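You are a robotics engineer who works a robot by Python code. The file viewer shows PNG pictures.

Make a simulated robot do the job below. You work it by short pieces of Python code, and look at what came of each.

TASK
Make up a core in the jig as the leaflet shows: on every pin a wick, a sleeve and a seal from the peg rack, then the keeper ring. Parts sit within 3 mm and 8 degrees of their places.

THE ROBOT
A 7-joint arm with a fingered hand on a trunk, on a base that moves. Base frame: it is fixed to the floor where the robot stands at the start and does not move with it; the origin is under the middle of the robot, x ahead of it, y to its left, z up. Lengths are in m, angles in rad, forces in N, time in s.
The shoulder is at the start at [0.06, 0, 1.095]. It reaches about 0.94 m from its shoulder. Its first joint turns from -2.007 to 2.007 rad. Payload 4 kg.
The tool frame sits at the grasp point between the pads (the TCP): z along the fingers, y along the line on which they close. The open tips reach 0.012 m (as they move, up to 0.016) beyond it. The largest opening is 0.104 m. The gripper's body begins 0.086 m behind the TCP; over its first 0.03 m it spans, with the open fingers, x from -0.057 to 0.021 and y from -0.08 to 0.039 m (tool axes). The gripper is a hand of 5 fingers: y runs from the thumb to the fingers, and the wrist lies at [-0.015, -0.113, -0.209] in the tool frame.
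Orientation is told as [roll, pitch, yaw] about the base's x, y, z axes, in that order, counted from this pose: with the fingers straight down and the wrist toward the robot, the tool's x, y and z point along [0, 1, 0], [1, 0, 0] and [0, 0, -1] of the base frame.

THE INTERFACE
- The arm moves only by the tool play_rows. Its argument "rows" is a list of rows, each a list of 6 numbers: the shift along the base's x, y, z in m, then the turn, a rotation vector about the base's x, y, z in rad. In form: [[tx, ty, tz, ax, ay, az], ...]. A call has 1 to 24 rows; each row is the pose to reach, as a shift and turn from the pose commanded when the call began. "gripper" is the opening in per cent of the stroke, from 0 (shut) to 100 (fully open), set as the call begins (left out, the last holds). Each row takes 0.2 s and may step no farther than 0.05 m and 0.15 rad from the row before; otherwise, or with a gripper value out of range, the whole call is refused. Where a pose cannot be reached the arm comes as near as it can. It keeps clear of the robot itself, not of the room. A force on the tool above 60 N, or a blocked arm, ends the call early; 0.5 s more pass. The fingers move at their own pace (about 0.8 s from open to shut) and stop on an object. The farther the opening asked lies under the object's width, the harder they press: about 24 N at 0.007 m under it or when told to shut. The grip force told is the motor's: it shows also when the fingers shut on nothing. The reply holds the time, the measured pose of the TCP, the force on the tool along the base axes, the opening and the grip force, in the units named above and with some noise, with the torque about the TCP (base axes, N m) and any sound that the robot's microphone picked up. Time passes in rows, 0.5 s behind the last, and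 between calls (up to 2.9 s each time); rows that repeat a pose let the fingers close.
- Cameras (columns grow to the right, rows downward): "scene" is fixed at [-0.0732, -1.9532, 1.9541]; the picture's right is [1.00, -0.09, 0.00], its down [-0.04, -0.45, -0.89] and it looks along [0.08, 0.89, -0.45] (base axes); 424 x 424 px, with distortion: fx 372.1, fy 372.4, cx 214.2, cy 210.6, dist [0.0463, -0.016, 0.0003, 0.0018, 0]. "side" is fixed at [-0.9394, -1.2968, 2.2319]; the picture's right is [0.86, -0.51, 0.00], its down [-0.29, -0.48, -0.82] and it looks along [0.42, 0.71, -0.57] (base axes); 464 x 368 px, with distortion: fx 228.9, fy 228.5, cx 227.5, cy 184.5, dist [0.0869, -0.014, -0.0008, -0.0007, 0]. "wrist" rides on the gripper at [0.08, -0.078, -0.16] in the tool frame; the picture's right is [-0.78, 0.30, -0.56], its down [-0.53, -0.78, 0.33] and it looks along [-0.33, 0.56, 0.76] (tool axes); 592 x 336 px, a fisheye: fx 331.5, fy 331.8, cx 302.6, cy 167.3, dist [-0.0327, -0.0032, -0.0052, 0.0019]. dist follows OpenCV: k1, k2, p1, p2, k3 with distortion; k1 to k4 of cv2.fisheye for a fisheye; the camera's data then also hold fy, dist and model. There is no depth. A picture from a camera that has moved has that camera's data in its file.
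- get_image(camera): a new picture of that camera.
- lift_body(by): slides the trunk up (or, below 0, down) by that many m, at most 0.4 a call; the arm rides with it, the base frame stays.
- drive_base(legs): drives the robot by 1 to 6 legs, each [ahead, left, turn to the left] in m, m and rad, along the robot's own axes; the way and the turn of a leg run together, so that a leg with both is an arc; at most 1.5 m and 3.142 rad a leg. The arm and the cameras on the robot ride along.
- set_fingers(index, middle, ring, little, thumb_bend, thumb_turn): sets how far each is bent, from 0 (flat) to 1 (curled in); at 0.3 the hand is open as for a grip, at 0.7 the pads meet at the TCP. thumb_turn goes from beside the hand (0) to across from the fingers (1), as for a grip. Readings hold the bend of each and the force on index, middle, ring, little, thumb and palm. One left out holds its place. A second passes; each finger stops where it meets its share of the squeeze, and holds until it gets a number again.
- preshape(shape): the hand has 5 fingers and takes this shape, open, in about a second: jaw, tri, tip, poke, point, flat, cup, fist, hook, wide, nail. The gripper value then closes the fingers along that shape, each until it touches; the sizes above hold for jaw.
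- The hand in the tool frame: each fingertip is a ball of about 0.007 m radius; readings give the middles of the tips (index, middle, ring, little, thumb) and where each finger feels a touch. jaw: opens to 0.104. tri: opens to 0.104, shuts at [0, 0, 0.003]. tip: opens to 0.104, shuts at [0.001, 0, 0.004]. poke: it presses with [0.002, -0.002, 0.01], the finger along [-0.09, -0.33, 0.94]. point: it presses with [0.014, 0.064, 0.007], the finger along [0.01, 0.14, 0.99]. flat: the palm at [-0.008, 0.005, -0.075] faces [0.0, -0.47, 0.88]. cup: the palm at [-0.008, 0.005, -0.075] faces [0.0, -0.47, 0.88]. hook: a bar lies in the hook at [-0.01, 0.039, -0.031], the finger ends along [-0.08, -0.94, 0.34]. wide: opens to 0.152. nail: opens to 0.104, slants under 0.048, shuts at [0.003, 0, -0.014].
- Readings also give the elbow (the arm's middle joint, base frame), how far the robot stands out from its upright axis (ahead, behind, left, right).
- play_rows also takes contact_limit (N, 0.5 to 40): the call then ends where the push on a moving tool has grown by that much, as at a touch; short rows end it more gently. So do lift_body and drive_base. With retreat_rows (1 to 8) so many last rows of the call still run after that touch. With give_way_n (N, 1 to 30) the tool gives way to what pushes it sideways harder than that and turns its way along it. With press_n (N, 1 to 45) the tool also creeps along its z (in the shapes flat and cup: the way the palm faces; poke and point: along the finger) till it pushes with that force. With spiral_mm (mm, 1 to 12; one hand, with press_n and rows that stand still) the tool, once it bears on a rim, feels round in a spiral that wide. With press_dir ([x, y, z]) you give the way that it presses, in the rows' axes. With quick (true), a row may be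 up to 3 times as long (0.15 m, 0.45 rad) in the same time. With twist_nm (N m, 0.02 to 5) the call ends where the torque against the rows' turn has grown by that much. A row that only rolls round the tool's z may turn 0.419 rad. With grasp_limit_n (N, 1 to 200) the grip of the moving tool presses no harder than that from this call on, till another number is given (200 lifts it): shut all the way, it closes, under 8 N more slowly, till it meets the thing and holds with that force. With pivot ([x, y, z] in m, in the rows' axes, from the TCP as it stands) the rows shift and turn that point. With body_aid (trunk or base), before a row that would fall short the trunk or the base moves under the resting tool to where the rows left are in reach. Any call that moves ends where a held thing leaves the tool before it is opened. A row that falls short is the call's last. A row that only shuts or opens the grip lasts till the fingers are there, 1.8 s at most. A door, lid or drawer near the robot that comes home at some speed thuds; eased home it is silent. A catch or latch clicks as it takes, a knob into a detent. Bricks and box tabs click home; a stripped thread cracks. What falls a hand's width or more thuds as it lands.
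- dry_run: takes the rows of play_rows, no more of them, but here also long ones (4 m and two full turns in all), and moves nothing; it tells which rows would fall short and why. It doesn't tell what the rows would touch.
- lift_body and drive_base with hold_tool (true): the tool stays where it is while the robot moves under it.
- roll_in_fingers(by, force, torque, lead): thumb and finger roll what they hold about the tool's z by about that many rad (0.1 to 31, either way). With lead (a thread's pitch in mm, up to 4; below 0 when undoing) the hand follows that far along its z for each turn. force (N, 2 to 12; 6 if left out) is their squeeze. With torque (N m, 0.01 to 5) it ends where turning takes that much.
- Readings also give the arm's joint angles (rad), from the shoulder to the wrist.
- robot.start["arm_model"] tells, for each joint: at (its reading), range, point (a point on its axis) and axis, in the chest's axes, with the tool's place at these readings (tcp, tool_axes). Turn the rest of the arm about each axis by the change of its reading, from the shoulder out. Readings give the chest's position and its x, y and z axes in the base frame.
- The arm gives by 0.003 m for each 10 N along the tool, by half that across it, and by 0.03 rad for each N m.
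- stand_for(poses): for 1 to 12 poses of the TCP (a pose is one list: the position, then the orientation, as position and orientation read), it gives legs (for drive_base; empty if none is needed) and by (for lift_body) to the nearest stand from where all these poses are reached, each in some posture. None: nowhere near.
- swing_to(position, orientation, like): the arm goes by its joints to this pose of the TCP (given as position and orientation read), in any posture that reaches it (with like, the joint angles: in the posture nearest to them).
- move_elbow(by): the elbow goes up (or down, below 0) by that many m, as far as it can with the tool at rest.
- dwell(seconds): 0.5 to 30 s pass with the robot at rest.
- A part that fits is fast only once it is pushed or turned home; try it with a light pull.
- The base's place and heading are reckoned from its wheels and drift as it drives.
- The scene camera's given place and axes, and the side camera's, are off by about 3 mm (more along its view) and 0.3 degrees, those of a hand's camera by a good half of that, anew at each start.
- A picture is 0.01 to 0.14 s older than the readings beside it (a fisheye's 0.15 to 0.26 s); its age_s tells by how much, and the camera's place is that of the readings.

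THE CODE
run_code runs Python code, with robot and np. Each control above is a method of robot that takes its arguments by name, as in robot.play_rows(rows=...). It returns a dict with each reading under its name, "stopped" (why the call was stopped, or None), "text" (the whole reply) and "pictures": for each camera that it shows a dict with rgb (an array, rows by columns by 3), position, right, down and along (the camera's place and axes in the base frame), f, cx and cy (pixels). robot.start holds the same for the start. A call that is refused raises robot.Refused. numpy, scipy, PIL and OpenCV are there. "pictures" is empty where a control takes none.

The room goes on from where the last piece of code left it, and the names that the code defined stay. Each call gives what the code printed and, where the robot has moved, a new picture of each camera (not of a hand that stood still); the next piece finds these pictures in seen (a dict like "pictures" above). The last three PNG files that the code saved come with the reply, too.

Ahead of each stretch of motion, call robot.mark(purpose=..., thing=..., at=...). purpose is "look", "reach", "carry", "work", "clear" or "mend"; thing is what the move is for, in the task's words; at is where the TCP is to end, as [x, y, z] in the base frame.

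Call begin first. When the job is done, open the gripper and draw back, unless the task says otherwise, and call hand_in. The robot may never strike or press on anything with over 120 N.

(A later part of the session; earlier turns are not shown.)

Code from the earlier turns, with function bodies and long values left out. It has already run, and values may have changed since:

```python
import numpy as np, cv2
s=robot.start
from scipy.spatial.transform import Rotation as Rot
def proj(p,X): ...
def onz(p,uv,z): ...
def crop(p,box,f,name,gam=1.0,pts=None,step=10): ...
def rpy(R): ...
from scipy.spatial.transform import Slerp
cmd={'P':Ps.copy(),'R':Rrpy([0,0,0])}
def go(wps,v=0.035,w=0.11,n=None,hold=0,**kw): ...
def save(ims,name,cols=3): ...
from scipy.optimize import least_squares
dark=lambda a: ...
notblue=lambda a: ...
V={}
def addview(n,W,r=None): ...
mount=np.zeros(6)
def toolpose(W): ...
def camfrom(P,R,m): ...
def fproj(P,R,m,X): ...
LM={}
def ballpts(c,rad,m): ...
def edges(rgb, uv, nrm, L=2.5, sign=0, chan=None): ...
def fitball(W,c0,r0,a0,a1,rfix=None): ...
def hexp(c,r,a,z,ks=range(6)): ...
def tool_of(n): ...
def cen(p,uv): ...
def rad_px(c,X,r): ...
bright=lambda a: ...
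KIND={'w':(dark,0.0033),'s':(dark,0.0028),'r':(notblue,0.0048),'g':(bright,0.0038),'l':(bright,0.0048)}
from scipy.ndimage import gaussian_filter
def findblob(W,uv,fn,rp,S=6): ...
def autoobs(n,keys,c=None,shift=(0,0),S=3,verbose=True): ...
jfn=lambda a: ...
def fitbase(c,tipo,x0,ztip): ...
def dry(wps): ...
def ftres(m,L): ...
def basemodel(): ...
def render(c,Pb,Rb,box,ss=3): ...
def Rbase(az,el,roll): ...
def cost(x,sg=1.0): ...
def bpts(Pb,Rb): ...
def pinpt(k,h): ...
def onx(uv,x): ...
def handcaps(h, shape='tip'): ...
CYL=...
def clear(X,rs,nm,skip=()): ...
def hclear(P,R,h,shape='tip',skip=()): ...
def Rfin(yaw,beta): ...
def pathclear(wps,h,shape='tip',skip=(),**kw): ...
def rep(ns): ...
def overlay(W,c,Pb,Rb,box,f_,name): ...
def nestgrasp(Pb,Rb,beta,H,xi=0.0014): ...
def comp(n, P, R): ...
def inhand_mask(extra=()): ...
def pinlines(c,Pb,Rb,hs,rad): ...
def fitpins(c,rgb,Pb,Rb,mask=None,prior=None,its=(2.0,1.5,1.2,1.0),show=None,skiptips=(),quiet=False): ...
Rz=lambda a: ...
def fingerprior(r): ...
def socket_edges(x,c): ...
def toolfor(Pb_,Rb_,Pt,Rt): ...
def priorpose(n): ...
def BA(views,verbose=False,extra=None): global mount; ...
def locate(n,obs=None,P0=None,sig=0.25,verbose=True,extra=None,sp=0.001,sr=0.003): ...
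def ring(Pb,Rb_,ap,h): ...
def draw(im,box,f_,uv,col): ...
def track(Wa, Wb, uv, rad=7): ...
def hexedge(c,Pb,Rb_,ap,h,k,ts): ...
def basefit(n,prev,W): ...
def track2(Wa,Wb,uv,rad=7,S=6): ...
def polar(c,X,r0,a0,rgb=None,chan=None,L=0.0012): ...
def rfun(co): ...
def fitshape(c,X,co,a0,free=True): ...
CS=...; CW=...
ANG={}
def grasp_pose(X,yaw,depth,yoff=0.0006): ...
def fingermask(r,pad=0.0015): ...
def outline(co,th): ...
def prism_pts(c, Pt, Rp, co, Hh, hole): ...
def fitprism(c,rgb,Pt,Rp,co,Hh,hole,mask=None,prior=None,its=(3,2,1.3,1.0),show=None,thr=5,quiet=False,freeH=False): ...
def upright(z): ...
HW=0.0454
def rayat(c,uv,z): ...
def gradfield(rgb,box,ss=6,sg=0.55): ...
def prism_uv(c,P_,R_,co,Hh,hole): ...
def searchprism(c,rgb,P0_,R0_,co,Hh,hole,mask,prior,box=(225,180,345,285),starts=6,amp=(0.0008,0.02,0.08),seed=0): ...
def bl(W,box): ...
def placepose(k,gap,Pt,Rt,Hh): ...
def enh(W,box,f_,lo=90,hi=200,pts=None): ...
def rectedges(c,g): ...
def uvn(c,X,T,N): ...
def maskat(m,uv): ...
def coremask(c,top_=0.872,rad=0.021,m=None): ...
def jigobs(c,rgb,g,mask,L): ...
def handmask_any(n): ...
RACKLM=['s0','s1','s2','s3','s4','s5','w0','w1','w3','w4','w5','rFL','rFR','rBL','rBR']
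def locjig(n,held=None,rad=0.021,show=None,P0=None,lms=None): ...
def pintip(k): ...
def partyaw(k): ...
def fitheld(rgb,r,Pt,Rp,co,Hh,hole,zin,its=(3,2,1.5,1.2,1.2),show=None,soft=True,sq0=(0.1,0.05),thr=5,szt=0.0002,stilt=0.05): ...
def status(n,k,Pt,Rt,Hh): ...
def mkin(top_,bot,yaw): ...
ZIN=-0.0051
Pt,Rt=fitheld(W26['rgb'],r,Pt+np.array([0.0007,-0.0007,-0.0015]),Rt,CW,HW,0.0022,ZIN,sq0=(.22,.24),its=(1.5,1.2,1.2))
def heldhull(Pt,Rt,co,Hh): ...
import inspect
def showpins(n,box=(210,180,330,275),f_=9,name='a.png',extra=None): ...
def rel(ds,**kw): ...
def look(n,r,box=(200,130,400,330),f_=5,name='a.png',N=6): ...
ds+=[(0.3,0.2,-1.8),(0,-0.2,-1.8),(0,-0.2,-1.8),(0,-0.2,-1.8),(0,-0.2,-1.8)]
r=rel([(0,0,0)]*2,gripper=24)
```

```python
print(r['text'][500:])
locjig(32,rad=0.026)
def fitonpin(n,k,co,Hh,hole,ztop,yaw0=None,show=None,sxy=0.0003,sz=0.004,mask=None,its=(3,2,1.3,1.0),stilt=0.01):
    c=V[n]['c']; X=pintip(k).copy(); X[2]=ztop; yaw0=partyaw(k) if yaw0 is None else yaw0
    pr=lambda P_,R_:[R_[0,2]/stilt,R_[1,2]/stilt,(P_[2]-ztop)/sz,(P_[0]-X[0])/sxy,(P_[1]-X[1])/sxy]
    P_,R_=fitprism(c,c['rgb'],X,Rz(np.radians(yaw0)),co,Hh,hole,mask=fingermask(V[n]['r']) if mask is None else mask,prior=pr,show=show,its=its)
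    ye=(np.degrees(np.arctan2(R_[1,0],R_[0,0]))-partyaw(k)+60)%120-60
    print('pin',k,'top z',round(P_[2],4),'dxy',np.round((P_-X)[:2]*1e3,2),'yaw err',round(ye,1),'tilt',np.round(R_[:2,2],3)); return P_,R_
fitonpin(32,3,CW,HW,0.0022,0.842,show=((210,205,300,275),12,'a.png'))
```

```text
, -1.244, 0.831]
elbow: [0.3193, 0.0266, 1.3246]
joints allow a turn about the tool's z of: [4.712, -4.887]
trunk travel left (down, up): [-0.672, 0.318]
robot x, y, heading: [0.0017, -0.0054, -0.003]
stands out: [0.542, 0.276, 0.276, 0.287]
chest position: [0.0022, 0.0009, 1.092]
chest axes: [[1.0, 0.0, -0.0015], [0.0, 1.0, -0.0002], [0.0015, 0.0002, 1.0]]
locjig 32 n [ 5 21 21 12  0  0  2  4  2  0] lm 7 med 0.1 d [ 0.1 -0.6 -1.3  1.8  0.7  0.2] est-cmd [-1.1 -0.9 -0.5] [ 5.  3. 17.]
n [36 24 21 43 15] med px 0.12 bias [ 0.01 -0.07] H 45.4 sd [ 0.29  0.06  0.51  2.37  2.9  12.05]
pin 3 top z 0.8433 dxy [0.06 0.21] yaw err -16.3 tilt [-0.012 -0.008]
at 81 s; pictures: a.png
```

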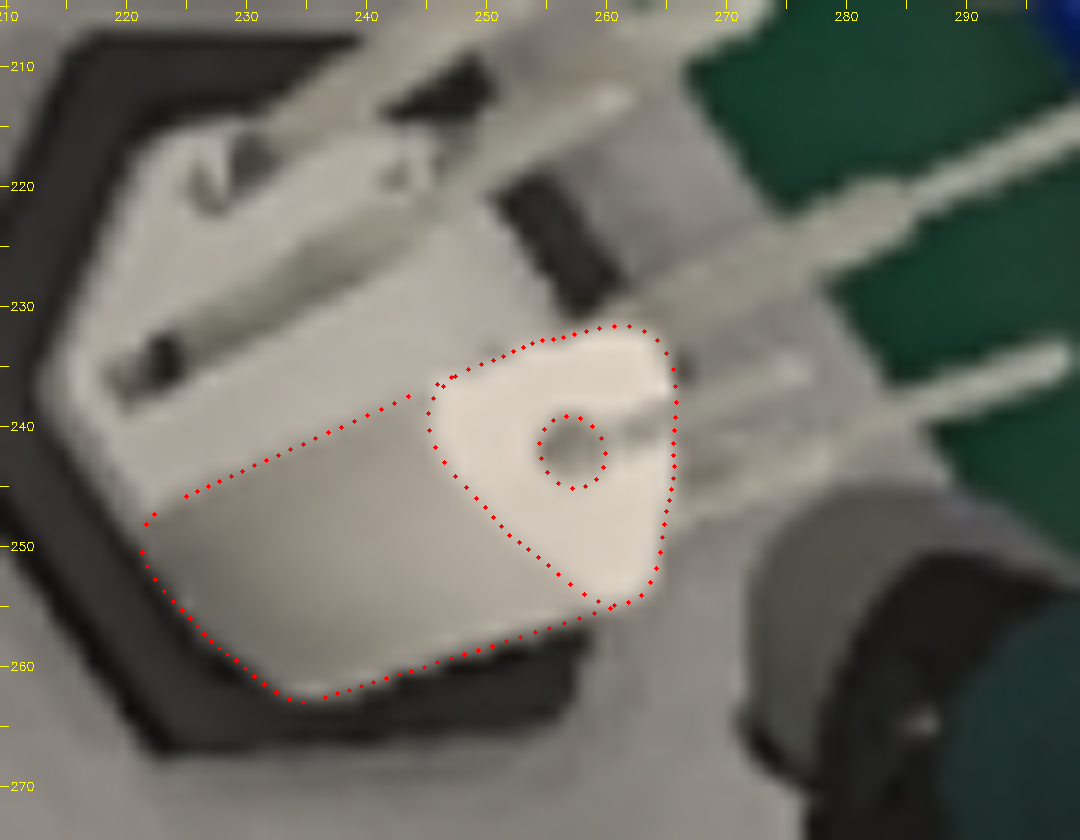

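```python
crop(enh(V[2]['W']['rgb']) if False else V[2]['W']['rgb'],(15,70,150,185),8,'a.png',gam=0.8)
crop(V[3]['W']['rgb'],(0,60,130,185),8,'b.png',gam=0.8)
crop(V[20]['W']['rgb'],(120,20,290,175),7,'c.png',gam=0.8)
print(CW,CS)
```

```text
[ 0.0079  0.0013  0.0003 -0.      0.    ] [0.0091 0.0018 0.0004 0.     0.    ]
at 81 s; pictures: a.png, b.png, c.png
```

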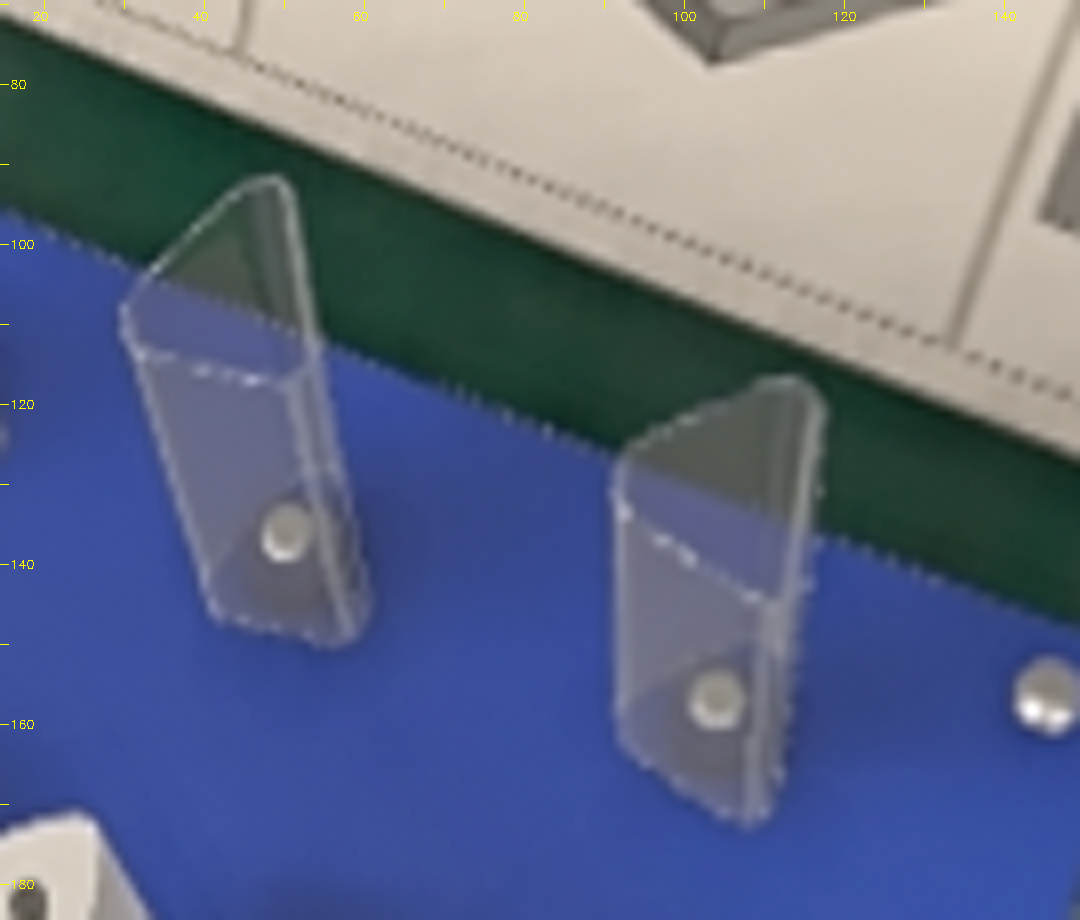

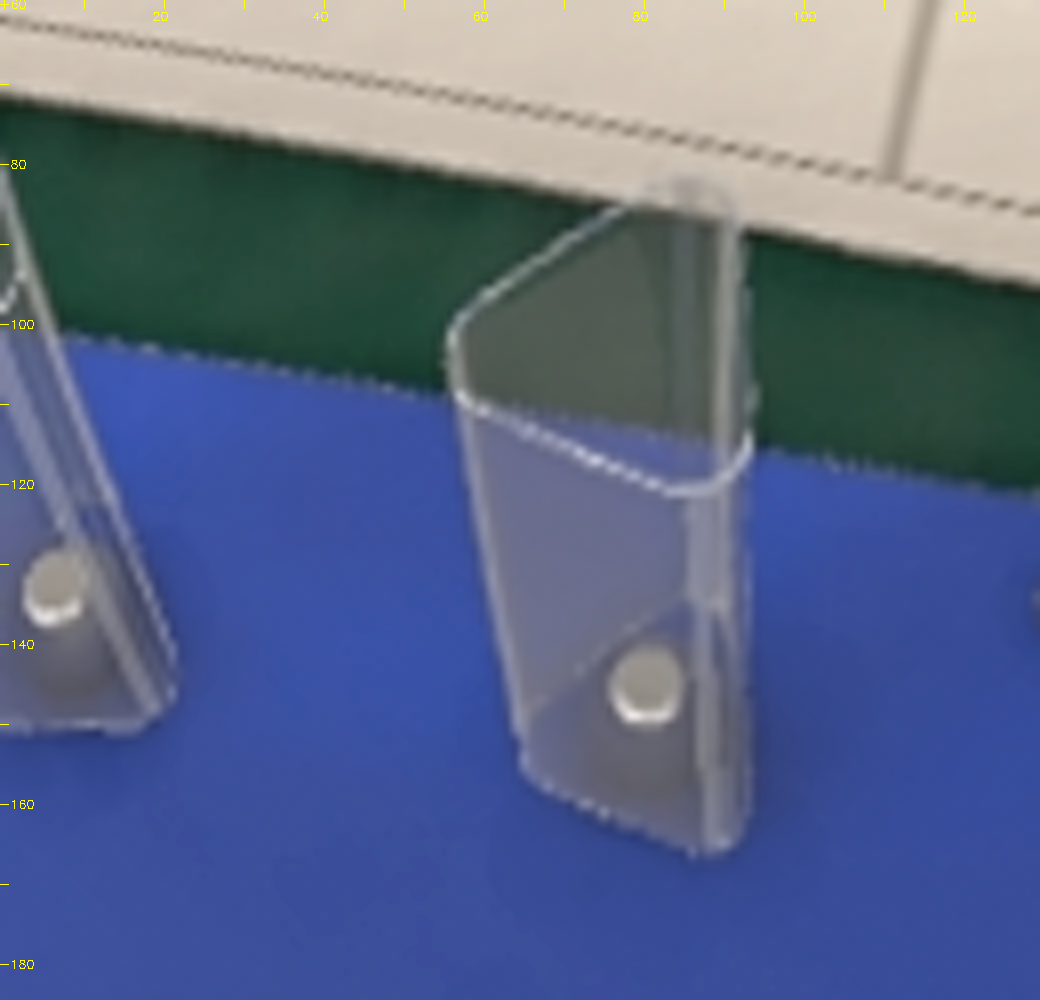

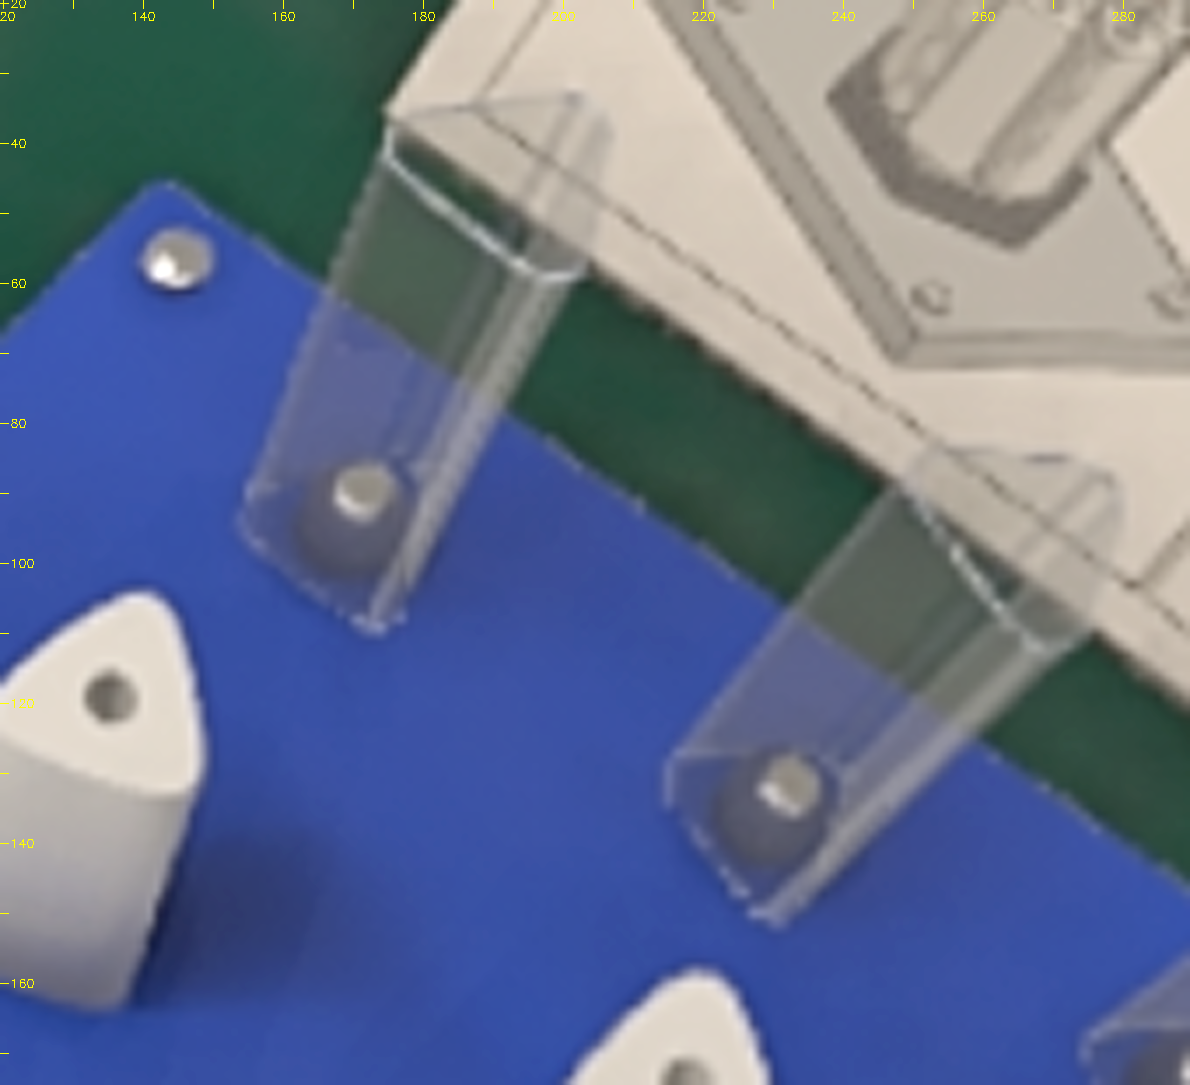

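```python
from scipy.ndimage import map_coordinates, gaussian_filter1d
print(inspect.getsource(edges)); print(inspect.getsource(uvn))
def ridges(rgb,uv,nn,L,ch=lambda a:a[...,0],sign=1,sig=0.55):
    g=ch(rgb.astype(float)); s_=np.arange(-L-2.5,L+2.51,0.1); tt=np.c_[-nn[:,1],nn[:,0]]; prof=0
    for o in(-0.8,0,0.8):
        q=uv[:,None,:]+s_[None,:,None]*nn[:,None,:]+o*tt[:,None,:]; prof=prof+map_coordinates(g,[q[...,1],q[...,0]],order=3,mode='nearest')/3
    d2=-sign*gaussian_filter1d(prof,sig/0.1,axis=1,order=2,truncate=4)/0.01; ins=np.abs(s_)<=L
    d2i=np.where(ins,d2*np.exp(-0.5*(s_/(1.5*L))**2),-1e9); i=d2i.argmax(1); st=d2[np.arange(len(i)),i]; st[np.abs(s_[i])>L-0.11]=0
    return uv+s_[i][:,None]*nn,st
def sleevefit(views,X0,yaw0,co0,H0=0.060,zb=0.786,free=True,its=(3,2,1.3,1.0),thr=4):
    nv=len(views); x=np.r_[X0[:2],np.radians(yaw0),H0,co0[:4],np.zeros(2*nv)]; th=np.radians(np.arange(0,360,6.))
    def model(x,j,lvl):
        co=np.r_[x[4:8],0]; p,t,n3=outline(co,th); R_=Rz(x[2]); return p@R_.T+[x[0],x[1],zb+x[3]*lvl],t@R_.T,n3@R_.T
    for Ls in its:
        ob=[]
        for j,n in enumerate(views):
            c=V[n]['c']; m=fingermask(V[n]['r'] or s,0.002)
            for lvl in(1,0):
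                X,t,n3=model(x,j,lvl); uv,nn=uvn(c,X,t,n3); uv=uv+x[8+2*j:10+2*j]
                e,st=ridges(V[n]['W']['rgb'],uv,nn,Ls); bg=map_coordinates(V[n]['W']['rgb'][...,0].astype(float),[(uv+3*nn)[:,1],(uv+3*nn)[:,0]],order=1,mode='nearest')
                ok=(st>thr)&(bg<150)&(uv[:,0]>2)&(uv[:,1]>2)&(maskat(m,uv)==0); ob.append((j,n,lvl,e,nn,ok,np.clip(st/15,0.3,1)))
        def f(x):
            o=[(((proj(V[n]['c'],model(x,j,lvl)[0])+x[8+2*j:10+2*j]-e)*nn).sum(1)*w_)[ok]/0.3 for j,n,lvl,e,nn,ok,w_ in ob]
            return np.r_[np.concatenate(o),x[8:]/0.25,(x[3]-H0)/(0.005 if free else 1e-5),(x[4:8]-co0[:4])/(np.array([1e-3,1e-3,3e-4,1e-4]) if free else 1e-6)]
        so=least_squares(f,x,x_scale=[1e-3,1e-3,.02,1e-3]+[1e-4]*4+[.3]*(2*nv),loss='soft_l1'); x=so.x
    co=np.r_[x[4:8],0]; ims=[]
    for j,n in enumerate(views):
        pts=np.vstack([(proj(V[n]['c'],model(x,j,lvl)[0])+x[8+2*j:10+2*j])[ok] for j_,n_,lvl,e,nn,ok,w_ in ob if j_==j]); u=proj(V[n]['c'],[x[0],x[1],zb+0.03])[0]
        x0=int(np.clip(u[0]-45,0,502)); y0=int(np.clip(u[1]-50,0,236)); ims.append(crop(V[n]['W']['rgb'],(x0,y0,x0+90,y0+100),5,None,pts=pts))
    print('xy',np.round(x[:2],4),'yaw',round(np.degrees(x[2]),1),'H',round(x[3]*1e3,1),'co',np.round(co*1e3,2),'tip',round(rfun(co)(0)*1e3,2),'in',round(rfun(co)(np.pi/3)*1e3,2),'n',[int(o[5].sum()) for o in ob],'med',round(np.median(np.abs(so.fun))*.3,2),'shift',np.round(x[8:],2))
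    return x,ims
print({k:np.round(v,4) for k,v in LM.items() if k[0]=='g'}); print([n for n in V if 'c' in V[n]])
co0=np.array([0.0093,0.0020,0.0005,0.0001])
for n,k,uvs in[(3,'g5',[(56.2,104),(85,81.6),(89,119.5)]),(2,'g4',[(29.8,109),(48,91),(53,116)]),(20,'g0',[(174.5,38.5),(203,33),(200,59)]),(20,'g1',[(249,86),(278,88),(269,112)])]:
    Q=np.array([onz(V[n]['c'],u,0.846) for u in uvs]); m_=Q.mean(0); print(k,np.round(m_,4),np.round(np.degrees(np.arctan2((Q-m_)[:,1],(Q-m_)[:,0])),0),np.round(np.linalg.norm(Q-m_,axis=1)*1e3,1))
```

```text
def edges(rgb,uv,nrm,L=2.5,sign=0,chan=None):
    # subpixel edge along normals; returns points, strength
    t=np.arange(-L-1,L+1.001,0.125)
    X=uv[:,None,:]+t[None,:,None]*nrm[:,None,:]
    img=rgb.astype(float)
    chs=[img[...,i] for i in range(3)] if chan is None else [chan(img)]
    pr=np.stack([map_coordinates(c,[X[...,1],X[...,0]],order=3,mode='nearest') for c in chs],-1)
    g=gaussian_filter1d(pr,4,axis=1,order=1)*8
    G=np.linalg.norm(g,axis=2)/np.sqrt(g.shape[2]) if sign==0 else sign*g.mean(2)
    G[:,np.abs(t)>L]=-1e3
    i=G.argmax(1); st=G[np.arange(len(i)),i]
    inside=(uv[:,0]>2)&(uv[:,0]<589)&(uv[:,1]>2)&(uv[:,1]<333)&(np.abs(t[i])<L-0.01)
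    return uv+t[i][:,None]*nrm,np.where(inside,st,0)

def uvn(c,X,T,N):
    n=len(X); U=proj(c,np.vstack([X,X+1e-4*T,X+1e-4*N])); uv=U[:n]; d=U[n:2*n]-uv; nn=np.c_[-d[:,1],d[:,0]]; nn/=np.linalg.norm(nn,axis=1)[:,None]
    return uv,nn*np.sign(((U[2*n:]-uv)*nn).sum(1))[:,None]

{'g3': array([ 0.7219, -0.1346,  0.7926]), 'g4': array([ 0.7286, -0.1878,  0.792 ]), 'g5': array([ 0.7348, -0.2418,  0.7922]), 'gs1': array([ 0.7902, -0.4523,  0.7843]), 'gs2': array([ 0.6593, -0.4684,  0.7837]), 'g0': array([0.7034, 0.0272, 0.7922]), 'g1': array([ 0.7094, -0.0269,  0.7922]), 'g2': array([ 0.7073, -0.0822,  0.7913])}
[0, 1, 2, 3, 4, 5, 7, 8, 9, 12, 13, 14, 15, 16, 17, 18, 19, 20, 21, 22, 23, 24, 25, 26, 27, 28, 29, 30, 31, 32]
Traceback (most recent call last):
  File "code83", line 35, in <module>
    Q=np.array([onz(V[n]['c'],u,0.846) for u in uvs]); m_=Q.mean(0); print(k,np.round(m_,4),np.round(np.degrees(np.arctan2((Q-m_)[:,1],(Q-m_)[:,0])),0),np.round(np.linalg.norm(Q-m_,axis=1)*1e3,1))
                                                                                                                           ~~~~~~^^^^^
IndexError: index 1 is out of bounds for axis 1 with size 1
at 81 s; pictures: none, as the robot has not moved
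```

```python
SL={}; allims=[]
for n,k,uvs,vs in[(3,'g5',[(56.2,104),(85,81.6),(89,119.5)],[3,2]),(2,'g4',[(29.8,109),(48,91),(53,116)],[2]),(20,'g0',[(174.5,38.5),(203,33),(200,59)],[20,21]),(20,'g1',[(249,86),(278,88),(269,112)],[20,21])]:
    Q=np.array([np.ravel(onz(V[n]['c'],u,0.846)) for u in uvs]); m_=Q.mean(0); an=np.degrees(np.arctan2((Q-m_)[:,1],(Q-m_)[:,0])); print(k,np.round(m_,4),np.round(an,0),np.round(np.linalg.norm(Q-m_,axis=1)*1e3,1))
    y0=np.degrees(np.angle(np.exp(3j*np.radians(an)).sum()))/3
    x_,ims=sleevefit(vs,m_,y0,co0); SL[k]=x_; allims+=ims
save(allims,'a.png',cols=4)
```

```text
g5 [ 0.7341 -0.2417  0.846 ] [ 114.   -1. -127.] [10.5 11.3 11.7]
xy [ 0.7341 -0.2405] yaw -6.9 H 58.9 co [9.08 1.98 0.42 0.1  0.  ] tip 11.59 in 7.42 n [42, 56, 55, 59] med 0.14 shift [ 1.96 -0.07  1.32  0.01]
g4 [ 0.7284 -0.1883  0.846 ] [ 132.   17. -107.] [11.3 11.6 12.4]
xy [ 0.7277 -0.1876] yaw 13.9 H 59.1 co [9.11 1.86 0.4  0.03 0.  ] tip 11.39 in 7.63 n [60, 54] med 0.17 shift [ 0.75 -0.17]
g0 [0.7023 0.0272 0.846 ] [ 122.    5. -118.] [11.3 11.7 12.1]
xy [0.7023 0.0266] yaw 1.3 H 59.6 co [9.23 1.85 0.33 0.03 0.  ] tip 11.44 in 7.69 n [24, 44, 23, 47] med 0.11 shift [-0.04 -0.05  0.1   0.09]
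g1 [ 0.7082 -0.0265  0.846 ] [ 106.  -16. -137.] [11.4 11.8 11.4]
xy [ 0.7088 -0.0268] yaw -16.2 H 59.6 co [9.32 1.69 0.34 0.03 0.  ] tip 11.38 in 7.94 n [24, 50, 21, 50] med 0.11 shift [ 0.02  0.07 -0.07 -0.1 ]
at 81 s; pictures: a.png
```

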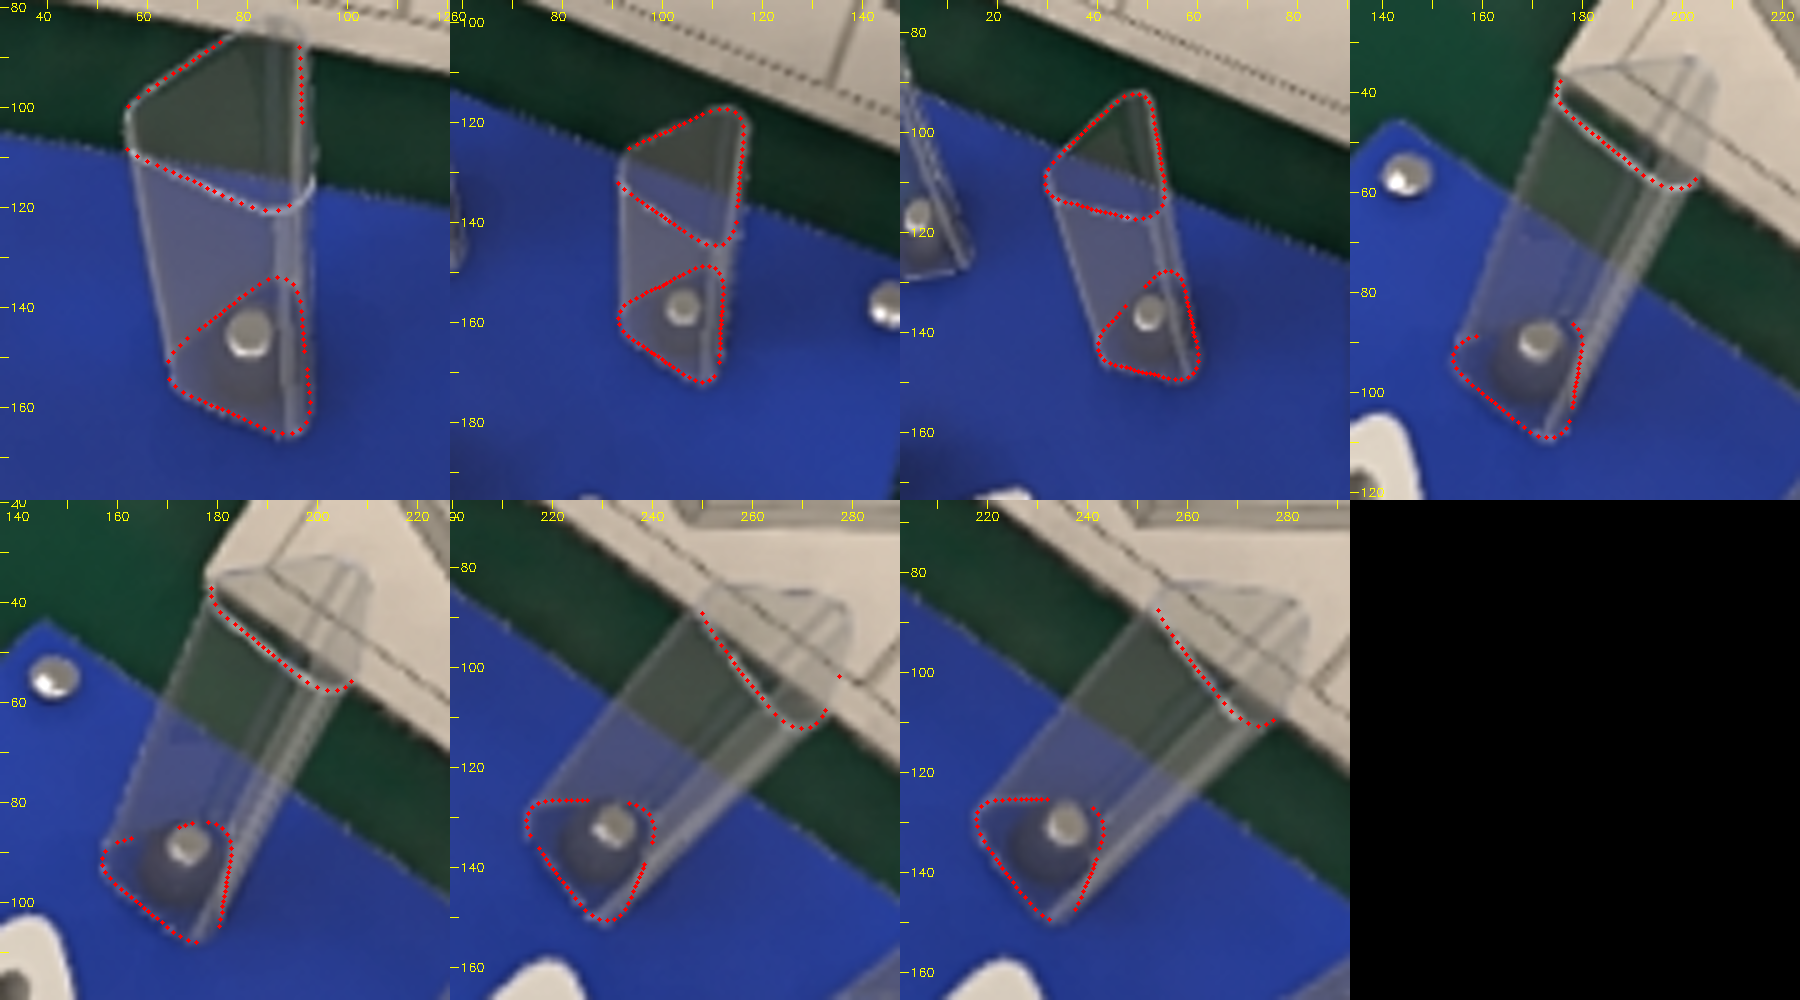

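```python
print(CYL); print(KIND); print({k:np.round(v,4) for k,v in LM.items()})
print(V[20]['cmd'][0],V[20]['P']-V[20]['cmd'][0],V[21]['cmd'][0],V[21]['P']-V[21]['cmd'][0], Rot.from_matrix(V[20]['R']@V[20]['cmd'][1].T).as_rotvec())
for n in range(22,33): print(n,np.round(V[n]['cmd'][0],4),np.round((V[n]['P']-V[n]['cmd'][0])*1e3,1),np.round(np.degrees(rpy(V[n]['cmd'][1])),1))
```

```text
{'post1': ((0.5657, -0.2716), 0.0033, 0.929), 'post1b': ((0.566, -0.2714), 0.0055, 0.818), 'post2': ((0.469, -0.2825), 0.004, 0.929), 'post3': ((0.525, -0.346), 0.004, 0.929), 'fix': ((0.519, -0.2955), 0.061, 0.795), 'fixin': ((0.519, -0.2955), 0.045, 0.809), 'table': ((0.7, -0.1), 1.0, 0.777), 'jig': (array([ 0.5002, -0.1344]), 0.072, 0.7885), 'w0': (array([0.6489, 0.0199]), 0.0096, 0.8315), 's0': (array([0.6065, 0.0358]), 0.0115, 0.7985), 'g0': (array([0.7029, 0.0265]), 0.012, 0.847), 'w1': (array([ 0.6553, -0.034 ]), 0.0096, 0.8315), 's1': (array([ 0.6088, -0.0165]), 0.0115, 0.7985), 'g1': (array([ 0.7093, -0.0274]), 0.012, 0.847), 'w2': (array([ 0.6616, -0.0878]), 0.0096, 0.8315), 's2': (array([ 0.6172, -0.0612]), 0.0115, 0.7985), 'g2': (array([ 0.7156, -0.0812]), 0.012, 0.847), 'w3': (array([ 0.6679, -0.1413]), 0.0096, 0.8315), 's3': (array([ 0.6267, -0.1334]), 0.0115, 0.7985), 'g3': (array([ 0.7219, -0.1347]), 0.012, 0.847), 'w4': (array([ 0.6742, -0.1951]), 0.0096, 0.8315), 's4': (array([ 0.6296, -0.1902]), 0.0115, 0.7985), 'g4': (array([ 0.7282, -0.1885]), 0.012, 0.847), 'w5': (array([ 0.6806, -0.2487]), 0.0096, 0.8315), 's5': (array([ 0.6344, -0.2549]), 0.0115, 0.7985), 'g5': (array([ 0.7346, -0.2421]), 0.012, 0.847), 'fix0': ((0.519, -0.2955), 0.065, 0.79), 'core': (array([ 0.5002, -0.1344]), 0.019, 0.87), 'sock': (array([ 0.5002, -0.1344]), 0.03, 0.7945)}
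{'w': (<function <lambda> at 0x7fc9ddee27a0>, 0.0033), 's': (<function <lambda> at 0x7fc9ddee27a0>, 0.0028), 'r': (<function <lambda> at 0x7fc9ddee2840>, 0.0048), 'g': (<function <lambda> at 0x7fc9ddf56660>, 0.0038), 'l': (<function <lambda> at 0x7fc9ddf56660>, 0.0048)}
{'g3': array([ 0.7219, -0.1346,  0.7926]), 'g4': array([ 0.7286, -0.1878,  0.792 ]), 'g5': array([ 0.7348, -0.2418,  0.7922]), 'gs1': array([ 0.7902, -0.4523,  0.7843]), 'gs2': array([ 0.6593, -0.4684,  0.7837]), 'lc': array([ 0.8196, -0.2934,  0.8379]), 'rBR': array([ 0.7544, -0.2749,  0.7868]), 'rFR': array([ 0.6151, -0.2917,  0.7868]), 's3': array([ 0.627 , -0.1328,  0.7984]), 's4': array([ 0.6298, -0.1898,  0.7984]), 's5': array([ 0.6346, -0.2546,  0.7984]), 't0': array([ 0.7211, -0.3593,  0.8575]), 't1': array([ 0.7286, -0.3751,  0.8574]), 't2': array([ 0.7185, -0.3897,  0.8575]), 't3': array([ 0.7009, -0.3883,  0.8574]), 'w4': array([ 0.6745, -0.1947,  0.8315]), 'w5': array([ 0.6809, -0.2484,  0.8315]), 's2': array([ 0.6175, -0.0604,  0.7983]), 'w3': array([ 0.6682, -0.1409,  0.8314]), 'jBR': array([ 0.5404, -0.1744,  0.7887]), 'jc1': array([ 0.5514, -0.1827,  0.7882]), 'jFR': array([ 0.4706, -0.1829,  0.7887]), 'jc2': array([ 0.4625, -0.1939,  0.7881]), 'u0': array([ 0.634 , -0.3624,  0.8573]), 'u1': array([ 0.6255, -0.347 ,  0.8573]), 'u2': array([ 0.6079, -0.3466,  0.8575]), 'u4': array([ 0.6072, -0.3772,  0.8574]), 's0': array([0.6068, 0.0364, 0.7984]), 's1': array([ 0.609 , -0.0158,  0.7984]), 'w0': array([0.649 , 0.0205, 0.8315]), 'w1': array([ 0.6554, -0.0333,  0.8315]), 'w2': array([ 0.6619, -0.0872,  0.8315]), 'g0': array([0.7034, 0.0272, 0.7922]), 'g1': array([ 0.7094, -0.0269,  0.7922]), 'g2': array([ 0.7073, -0.0822,  0.7913]), 'rBL': array([0.7141, 0.0635, 0.7868]), 'jBL': array([ 0.5293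, -0.0843,  0.7886]), 'jc0': array([ 0.5384, -0.0736,  0.7883]), 'jc3': array([ 0.4494, -0.0848,  0.7881]), 'jFL': array([ 0.4598, -0.0933,  0.7885]), 'p1': array([ 0.5669, -0.2712,  0.9275]), 'p3': array([ 0.525 , -0.3465,  0.9278]), 'rFL': array([0.5748, 0.0471, 0.7868])}
[ 0.6625 -0.0877  0.829 ] [-0.0008 -0.0007  0.0011] [ 0.662  -0.0866  0.8282] [-0.0012 -0.0006 -0.0003] [0.0053 0.0021 0.0113]
22 [ 0.4876 -0.1439  0.9181] [ 1.9 -1.4  3. ] [ 0.   0.  36.8]
23 [ 0.4834 -0.1424  0.9104] [-0.3 -2.  -0.2] [-0.6 -0.2 38.5]
24 [ 0.4834 -0.1424  0.9104] [-1.2 -1.6 -0.1] [-0.6 -0.2 38.5]
25 [ 0.4881 -0.1443  0.9088] [-2.1  0.4  0.9] [-0.6 -0.2 38.5]
26 [ 0.5021 -0.1463  0.9548] [-3.1  0.6 -0.6] [-0.6 -0.2 38.5]
27 [ 0.4892 -0.1448  0.9133] [-2.3  0.1  0.8] [-0.8 -4.  35.2]
28 [ 0.4884 -0.1444  0.8913] [-1.4  0.4  1.5] [-0.8 -4.  35.2]
29 [ 0.486  -0.1431  0.8833] [-0.7 -1.5 -0.5] [-0.8 -4.  35.2]
30 [ 0.4873 -0.1436  0.8831] [-1.  -0.3 -0. ] [-0.8 -4.  35.2]
31 [ 0.4873 -0.1438  0.8813] [-0.9 -1.1  0.3] [-0.8 -4.  35.2]
32 [ 0.4873 -0.1434  0.8943] [-1.1 -0.9 -0.5] [-0.8 -4.  35.2]
at 81 s; pictures: none, as the robot has not moved
```

```python
CYL.pop('w2',None); CYL['core']=(np.array([0.5004,-0.1338]),0.019,0.87); CYL['core2']=(np.array([0.5004,-0.1338]),0.025,0.844)
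OFFP=np.array([0.0012,0.0006,0]); OFFR=Rot.from_rotvec([-0.005,-0.003,-0.014]).as_matrix()
def tocmd(P,R): return np.array(P)+OFFP,OFFR@R
PtN,RtN=mkin([0,0.0004,-0.0045],[0,-0.0025,0.0408],0)
def wickgrasp(k): return toolfor(LM[k],Rz(np.radians(ANG[k])),PtN,RtN)
def locrack(n,held=None,keys=None,verbose=True):
    c=camfrom(*priorpose(n),mount); m=handmask_any(n)
    if held is not None: cv2.fillConvexPoly(m,cv2.convexHull(np.round(held).astype(np.int32)),1)
    md=cv2.dilate(m,np.ones((7,7),np.uint8)); ks=[k for k in (keys or RACKLM) if maskat(md,proj(c,LM[k]))[0]==0]
    V[n]['obs']={}; autoobs(n,ks,c=c,S=4,verbose=False); locate(n,verbose=False)
    V[n]['obs']={}; autoobs(n,ks,c=V[n]['c'],S=2,verbose=False); locate(n,verbose=False)
    bad=[k for k,u in V[n]['obs'].items() if np.linalg.norm(proj(V[n]['c'],LM[k])[0]-u)>1.2]
    for k in bad: V[n]['obs'].pop(k)
    locate(n,verbose=verbose); print('bad',bad,'est-cmd',np.round((V[n]['P']-V[n]['cmd'][0])*1e3,1),np.round(Rot.from_matrix(V[n]['R']@V[n]['cmd'][1].T).as_rotvec()*1e3))
def up(P,z): return np.array(P)+[0,0,z]
Pg,Rg=tocmd(*wickgrasp('w3')); print(Pg,np.degrees(rpy(Rg)))
Rm=Slerp([0,1],Rot.from_matrix([cmd['R'],Rg]))
wps=[(cmd['P']+[0.06,0,0.002],Rm(0.35).as_matrix()),(Pg+[-0.035,0,0.055],Rm(0.85).as_matrix()),(Pg+[-0.004,0,0.032],Rg),(up(Pg,0.014),Rg)]
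print(pathclear(wps+[(Pg,Rg)],0.0203,'tri',skip=('w3',)),hclear(Pg,Rg,0.0203,'tri')[:3])
if dry(wps):
    robot.mark(purpose='reach',thing='wick',at=[float(x) for x in Pg])
    r=go(wps,v=0.03,hold=2); look(33,r,box=(220,120,420,320)); locrack(33)
```

```text
[ 0.6693 -0.1402  0.8269] [-0.2725 -3.8571 -4.9629]
(2.2, 'g3', 'f2', 37, 38) [(1.2, 'w3', 't1'), (2.2, 'g3', 'f2'), (18.8, 's3', 't1')]
every row is in reach
{'stopped': None, 'time_s': 83.7, 'position': [0.6717, -0.1396, 0.84], 'orientation': [0.003, -0.068, -0.071], 'ft_force': [0.8, 0.0, -0.1], 'torque': [0.04, 0.0, -0.01], 'opening': 0.027, 'finger_force': 0.0, 'finger forces': [0.0, 0.1, 0.0, 0.0, 0.0, 0.0]}
   mean force [0.74, -0.39, 0.05]
   joints allow a turn about the tool's z of [0.349, -2.094]
loc 33 [-2.1  0.2  1.4 -0.1  4.4  1.9] {'s1': [0.1, 0.1], 's2': [0.1, 0.0], 's3': [0.0, -0.1], 's4': [-0.0, 0.1], 's5': [0.1, 0.1], 'w0': [-0.2, -0.2], 'w1': [0.2, -0.1], 'w3': [-0.2, 0.1], 'rBL': [-0.2, 0.1]} sd [0.11 0.09 0.16 1.3  2.35 0.72]
bad [] est-cmd [-0.2  1.1  0.8] [ 7.  3. 18.]
at 84 s; pictures: scene, wrist, side, a.png
```

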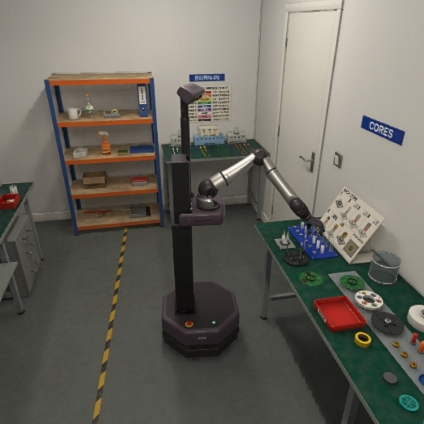

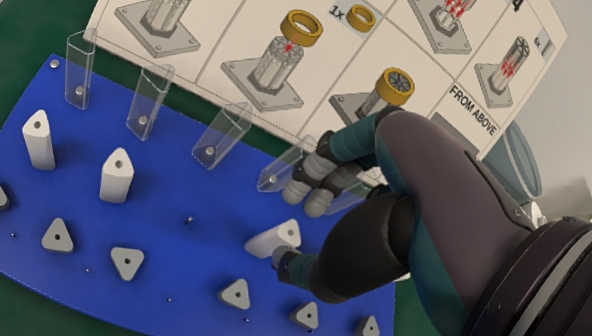

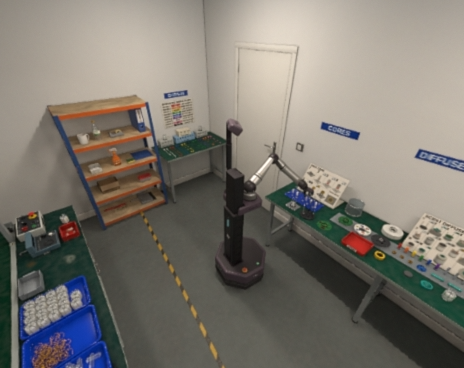

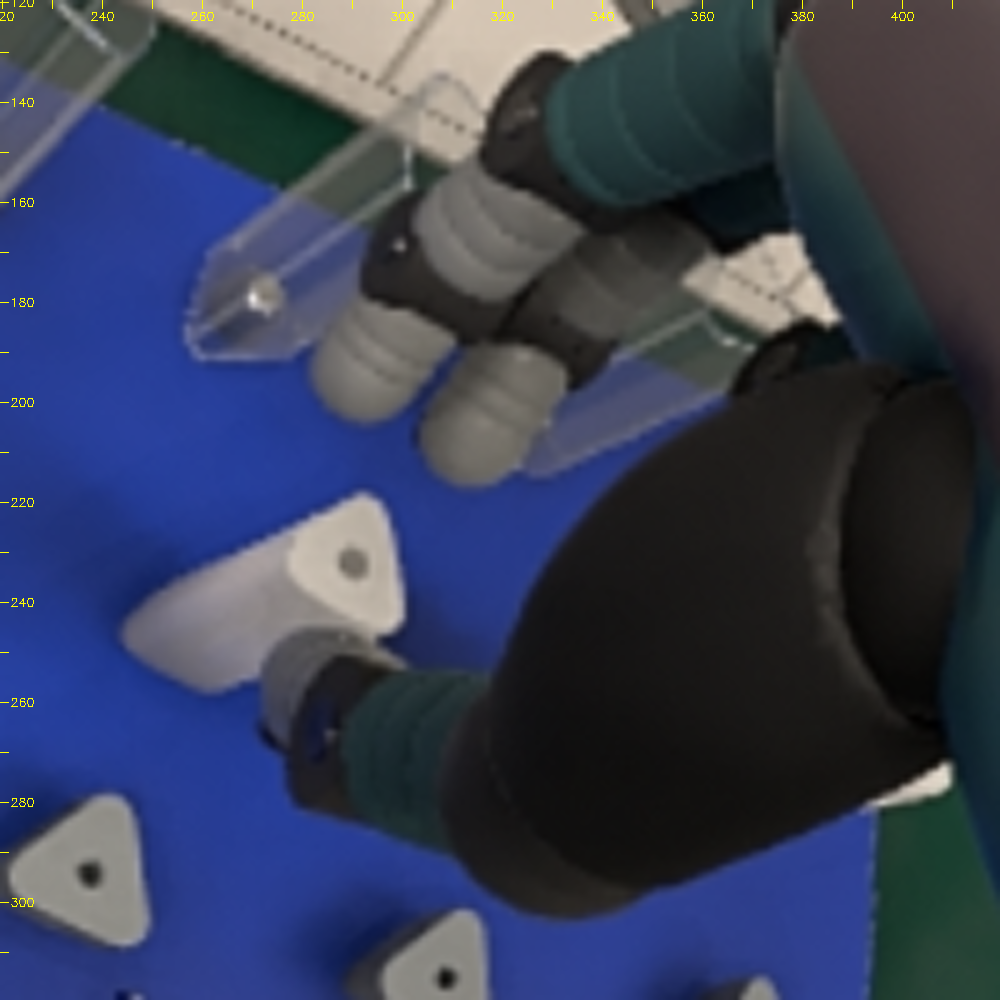

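```python
def fitrack(n,k,co=None,Hh=None,hole=0.0022,show=None):
    c=V[n]['c']; P_,R_=fitprism(c,c['rgb'],LM[k],Rz(np.radians(ANG[k])),CW if co is None else co,Hh or HW,hole,mask=fingermask(V[n]['r']),prior=upright(LM[k][2]),show=show)
    a_=np.degrees(np.arctan2(R_[1,0],R_[0,0])); print(k,'d',np.round((P_-LM[k])*1e3,2),'ang',round(a_,1),'was',ANG[k]); return P_,a_
Pw,aw=fitrack(33,'w3',show=((235,205,320,270),10,'b.png'))
CG=np.array([0.00918,0.00187,0.00038,0.00004,0]); HG=0.0595
LM['g2']=np.array([0.7157,-0.0807,0.7922])
def sleevescan(n,k,rng=range(-60,60,6),dxy=(-0.002,0,0.002)):
    c=V[n]['c']; g=V[n]['W']['rgb'][...,0].astype(float); L_=-(gaussian_filter(g,0.7)-gaussian_filter(g,1.6)); L_=np.clip(-L_,-4,8); L_[gaussian_filter(g,2)>150]=0; L_[fingermask(V[n]['r'],0.002)>0]=0
    p,t,n3=outline(CG,np.radians(np.arange(0,360,5.))); best=[]
    for a_ in rng:
        q=p@Rz(np.radians(a_)).T
        for dx in np.arange(-0.003,0.0031,0.0005):
            for dy in np.arange(-0.003,0.0031,0.0005):
                X=np.vstack([q+[LM[k][0]+dx,LM[k][1]+dy,z] for z in(0.786,0.786+HG)]); u=proj(c,X); best.append((map_coordinates(L_,[u[:,1],u[:,0]],order=1).sum(),a_,dx,dy))
    b=max(best); return np.array([LM[k][0]+b[2],LM[k][1]+b[3]]),b[1]
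allims=[]
for k in('g0','g1','g2','g3'):
    X_,a_=sleevescan(33,k); print(k,X_,a_); x_,ims=sleevefit([33],X_,a_,CG,H0=HG,free=False,its=(1.5,1.2,1.0)); SL[k]=x_; allims+=ims
save(allims,'a.png',cols=4)
```

```text
n [24 27 23 25 15] med px 0.15 bias [ 0.16 -0.16] H 45.4 sd [ 0.07  0.07  0.1   1.96  1.94 11.06]
w3 d [ 0.04 -0.05  0.02] ang -3.7 was -4.178589442032371
g0 [0.7024 0.0267] 0
xy [0.7023 0.0267] yaw 1.9 H 59.5 co [9.18 1.87 0.38 0.04 0.  ] tip 11.47 in 7.65 n [42, 51] med 0.12 shift [ 0.27 -0.13]
g1 [ 0.7089 -0.0269] -18
xy [ 0.7088 -0.027 ] yaw -17.2 H 59.5 co [9.18 1.87 0.38 0.04 0.  ] tip 11.47 in 7.65 n [28, 57] med 0.2 shift [0.06 0.04]
g2 [ 0.7152 -0.0807] -18
xy [ 0.715  -0.0804] yaw -16.1 H 59.5 co [9.18 1.87 0.38 0.04 0.  ] tip 11.47 in 7.65 n [27, 56] med 0.2 shift [ 0.25 -0.27]
g3 [ 0.7219 -0.1341] 30
xy [ 0.7218 -0.1343] yaw 29.8 H 59.5 co [9.18 1.87 0.38 0.04 0.  ] tip 11.47 in 7.65 n [9, 54] med 0.11 shift [-0.   -0.04]
at 84 s; pictures: b.png, a.png
```

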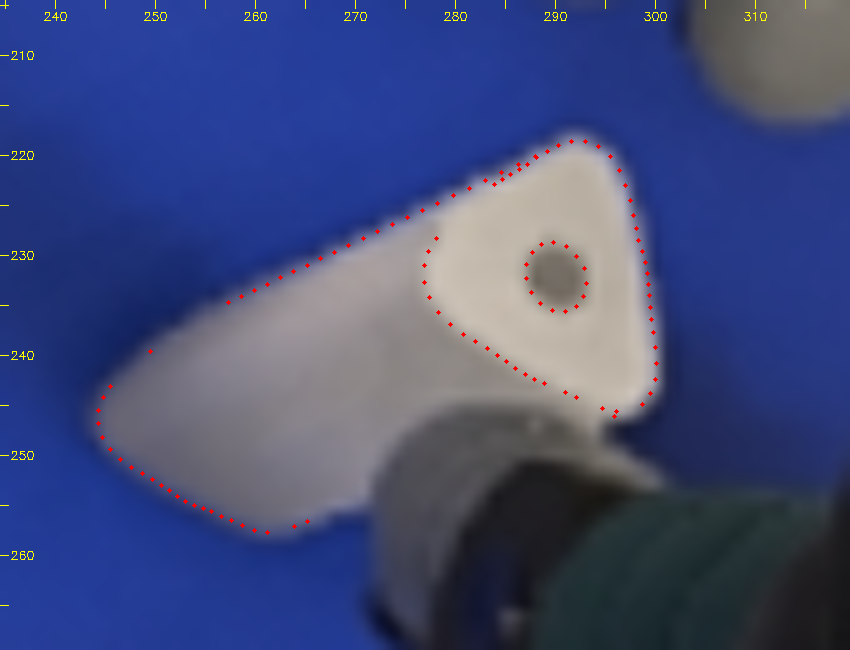

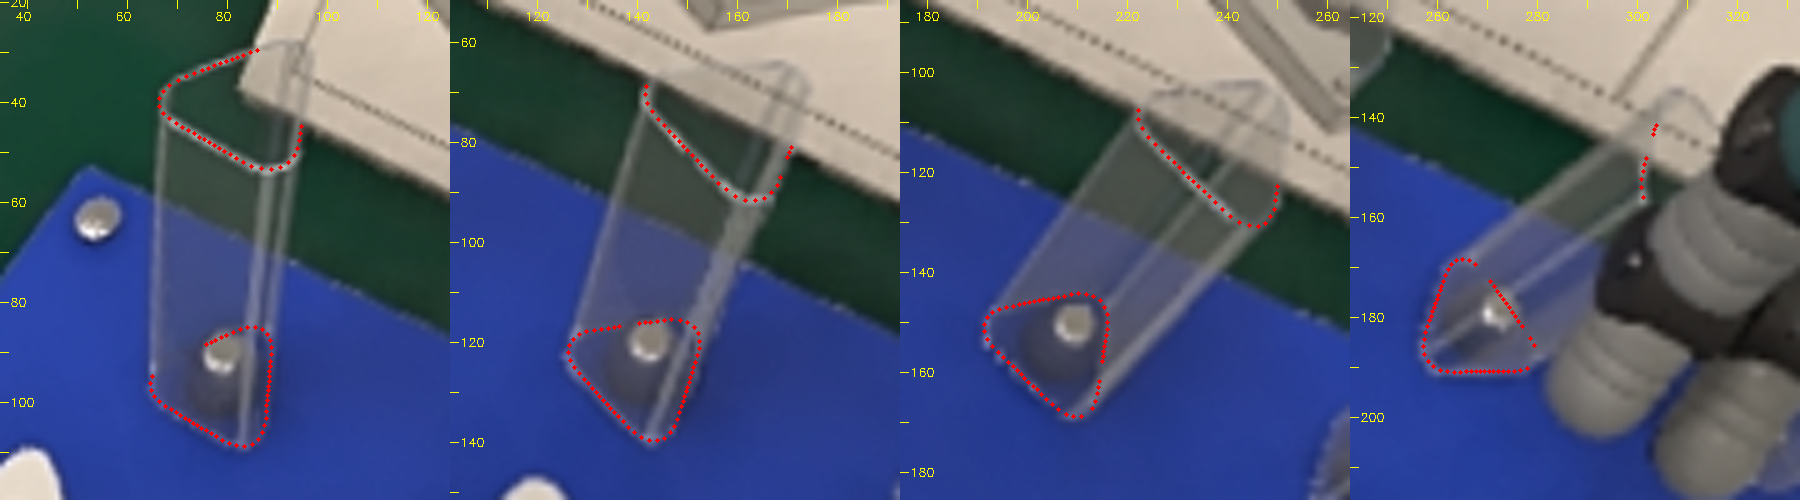

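```python
GP={'g0':((0.7023,0.0267),1.7),'g1':((0.7088,-0.0269),-16.7),'g2':((0.715,-0.0804),-16.1),'g3':((0.7218,-0.1343),29.8),'g4':((0.7277,-0.1876),13.9),'g5':((0.7341,-0.2405),-6.9)}
ANG['w3']=-3.8
Pg,Rg=comp(33,*wickgrasp('w3')); Pg=Pg*0.6+0.4*tocmd(*wickgrasp('w3'))[0]; print(Pg-cmd['P'])
r=go([(Pg,Rg)],n=3,hold=1,gripper=21,contact_limit=4,quiet=True); print(r['stopped'])
if not r['stopped']:
    r=rel([(0,0,0)]*2,gripper=0,grasp_limit_n=3); print(r['fingertips'])
    look(34,r,box=(240,180,340,270),f_=10); RACKLM.remove('w3'); locrack(34)
    Pt0=V[34]['R'].T@(LM['w3']-V[34]['P']); Rt0_=V[34]['R'].T@Rz(np.radians(ANG['w3'])); print('expected in hand',np.round(Pt0*1e3,2),np.round((Pt0-HW*Rt0_[:,2])*1e3,2))
    Pt,Rt=fitheld(V[34]['W']['rgb'],r,Pt0,Rt0_,CW,HW,0.0022,Pt0[2],show='b.png')
```

```text
[-0.0006 -0.001  -0.0145]
None
{'stopped': None, 'time_s': 86.6, 'position': [0.6705, -0.1416, 0.8268], 'orientation': [0.001, -0.068, -0.071], 'ft_force': [-0.1, -0.8, 0.5], 'torque': [0.01, 0.01, -0.01], 'opening': 0.009, 'finger_force': 2.7, 'finger forces': [1.5, 1.2, 0.0, 0.0, 2.7, 0.0]}
   mean force [0.21, -0.07, 0.06]
   touch [[0.0044, 0.005, 0.0044], [-0.0044, 0.0067, 0.0026], None, None, [-0.0001, -0.0067, 0.0027]]
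   joints allow a turn about the tool's z of [0.349, -2.094]
[[0.0095, 0.0081, 0.004], [-0.0089, 0.0104, 0.003], [-0.0248, -0.0076, -0.0572], [-0.0371, -0.0078, -0.0634], [0.0012, -0.0127, 0.002]]
loc 34 [-1.3  0.6 -1.2  1.4  0.6  1.3] {'s1': [0.2, -0.1], 's2': [0.1, 0.1], 's3': [0.0, 0.1], 's4': [-0.1, -0.0], 's5': [-0.0, 0.1], 'w0': [-0.2, -0.1], 'w1': [0.0, -0.0], 'rBL': [-0.1, 0.1]} sd [0.09 0.08 0.15 1.17 2.   0.7 ]
bad [] est-cmd [ 0.3  1.1 -0.5] [ 8. -1. 14.]
expected in hand [-0.7  -0.38 -5.52] [-0.78 -3.44 39.77]
held n [ 3 26 23 12 15] med 0.17 top [-0.71  0.99 -5.59] bottom [-0.98 -4.41 39.48] yaw 2.1 +- 1.0 sq [0.07 0.07 0.  ]
at 87 s; pictures: scene, wrist, side, a.png, b.png
```

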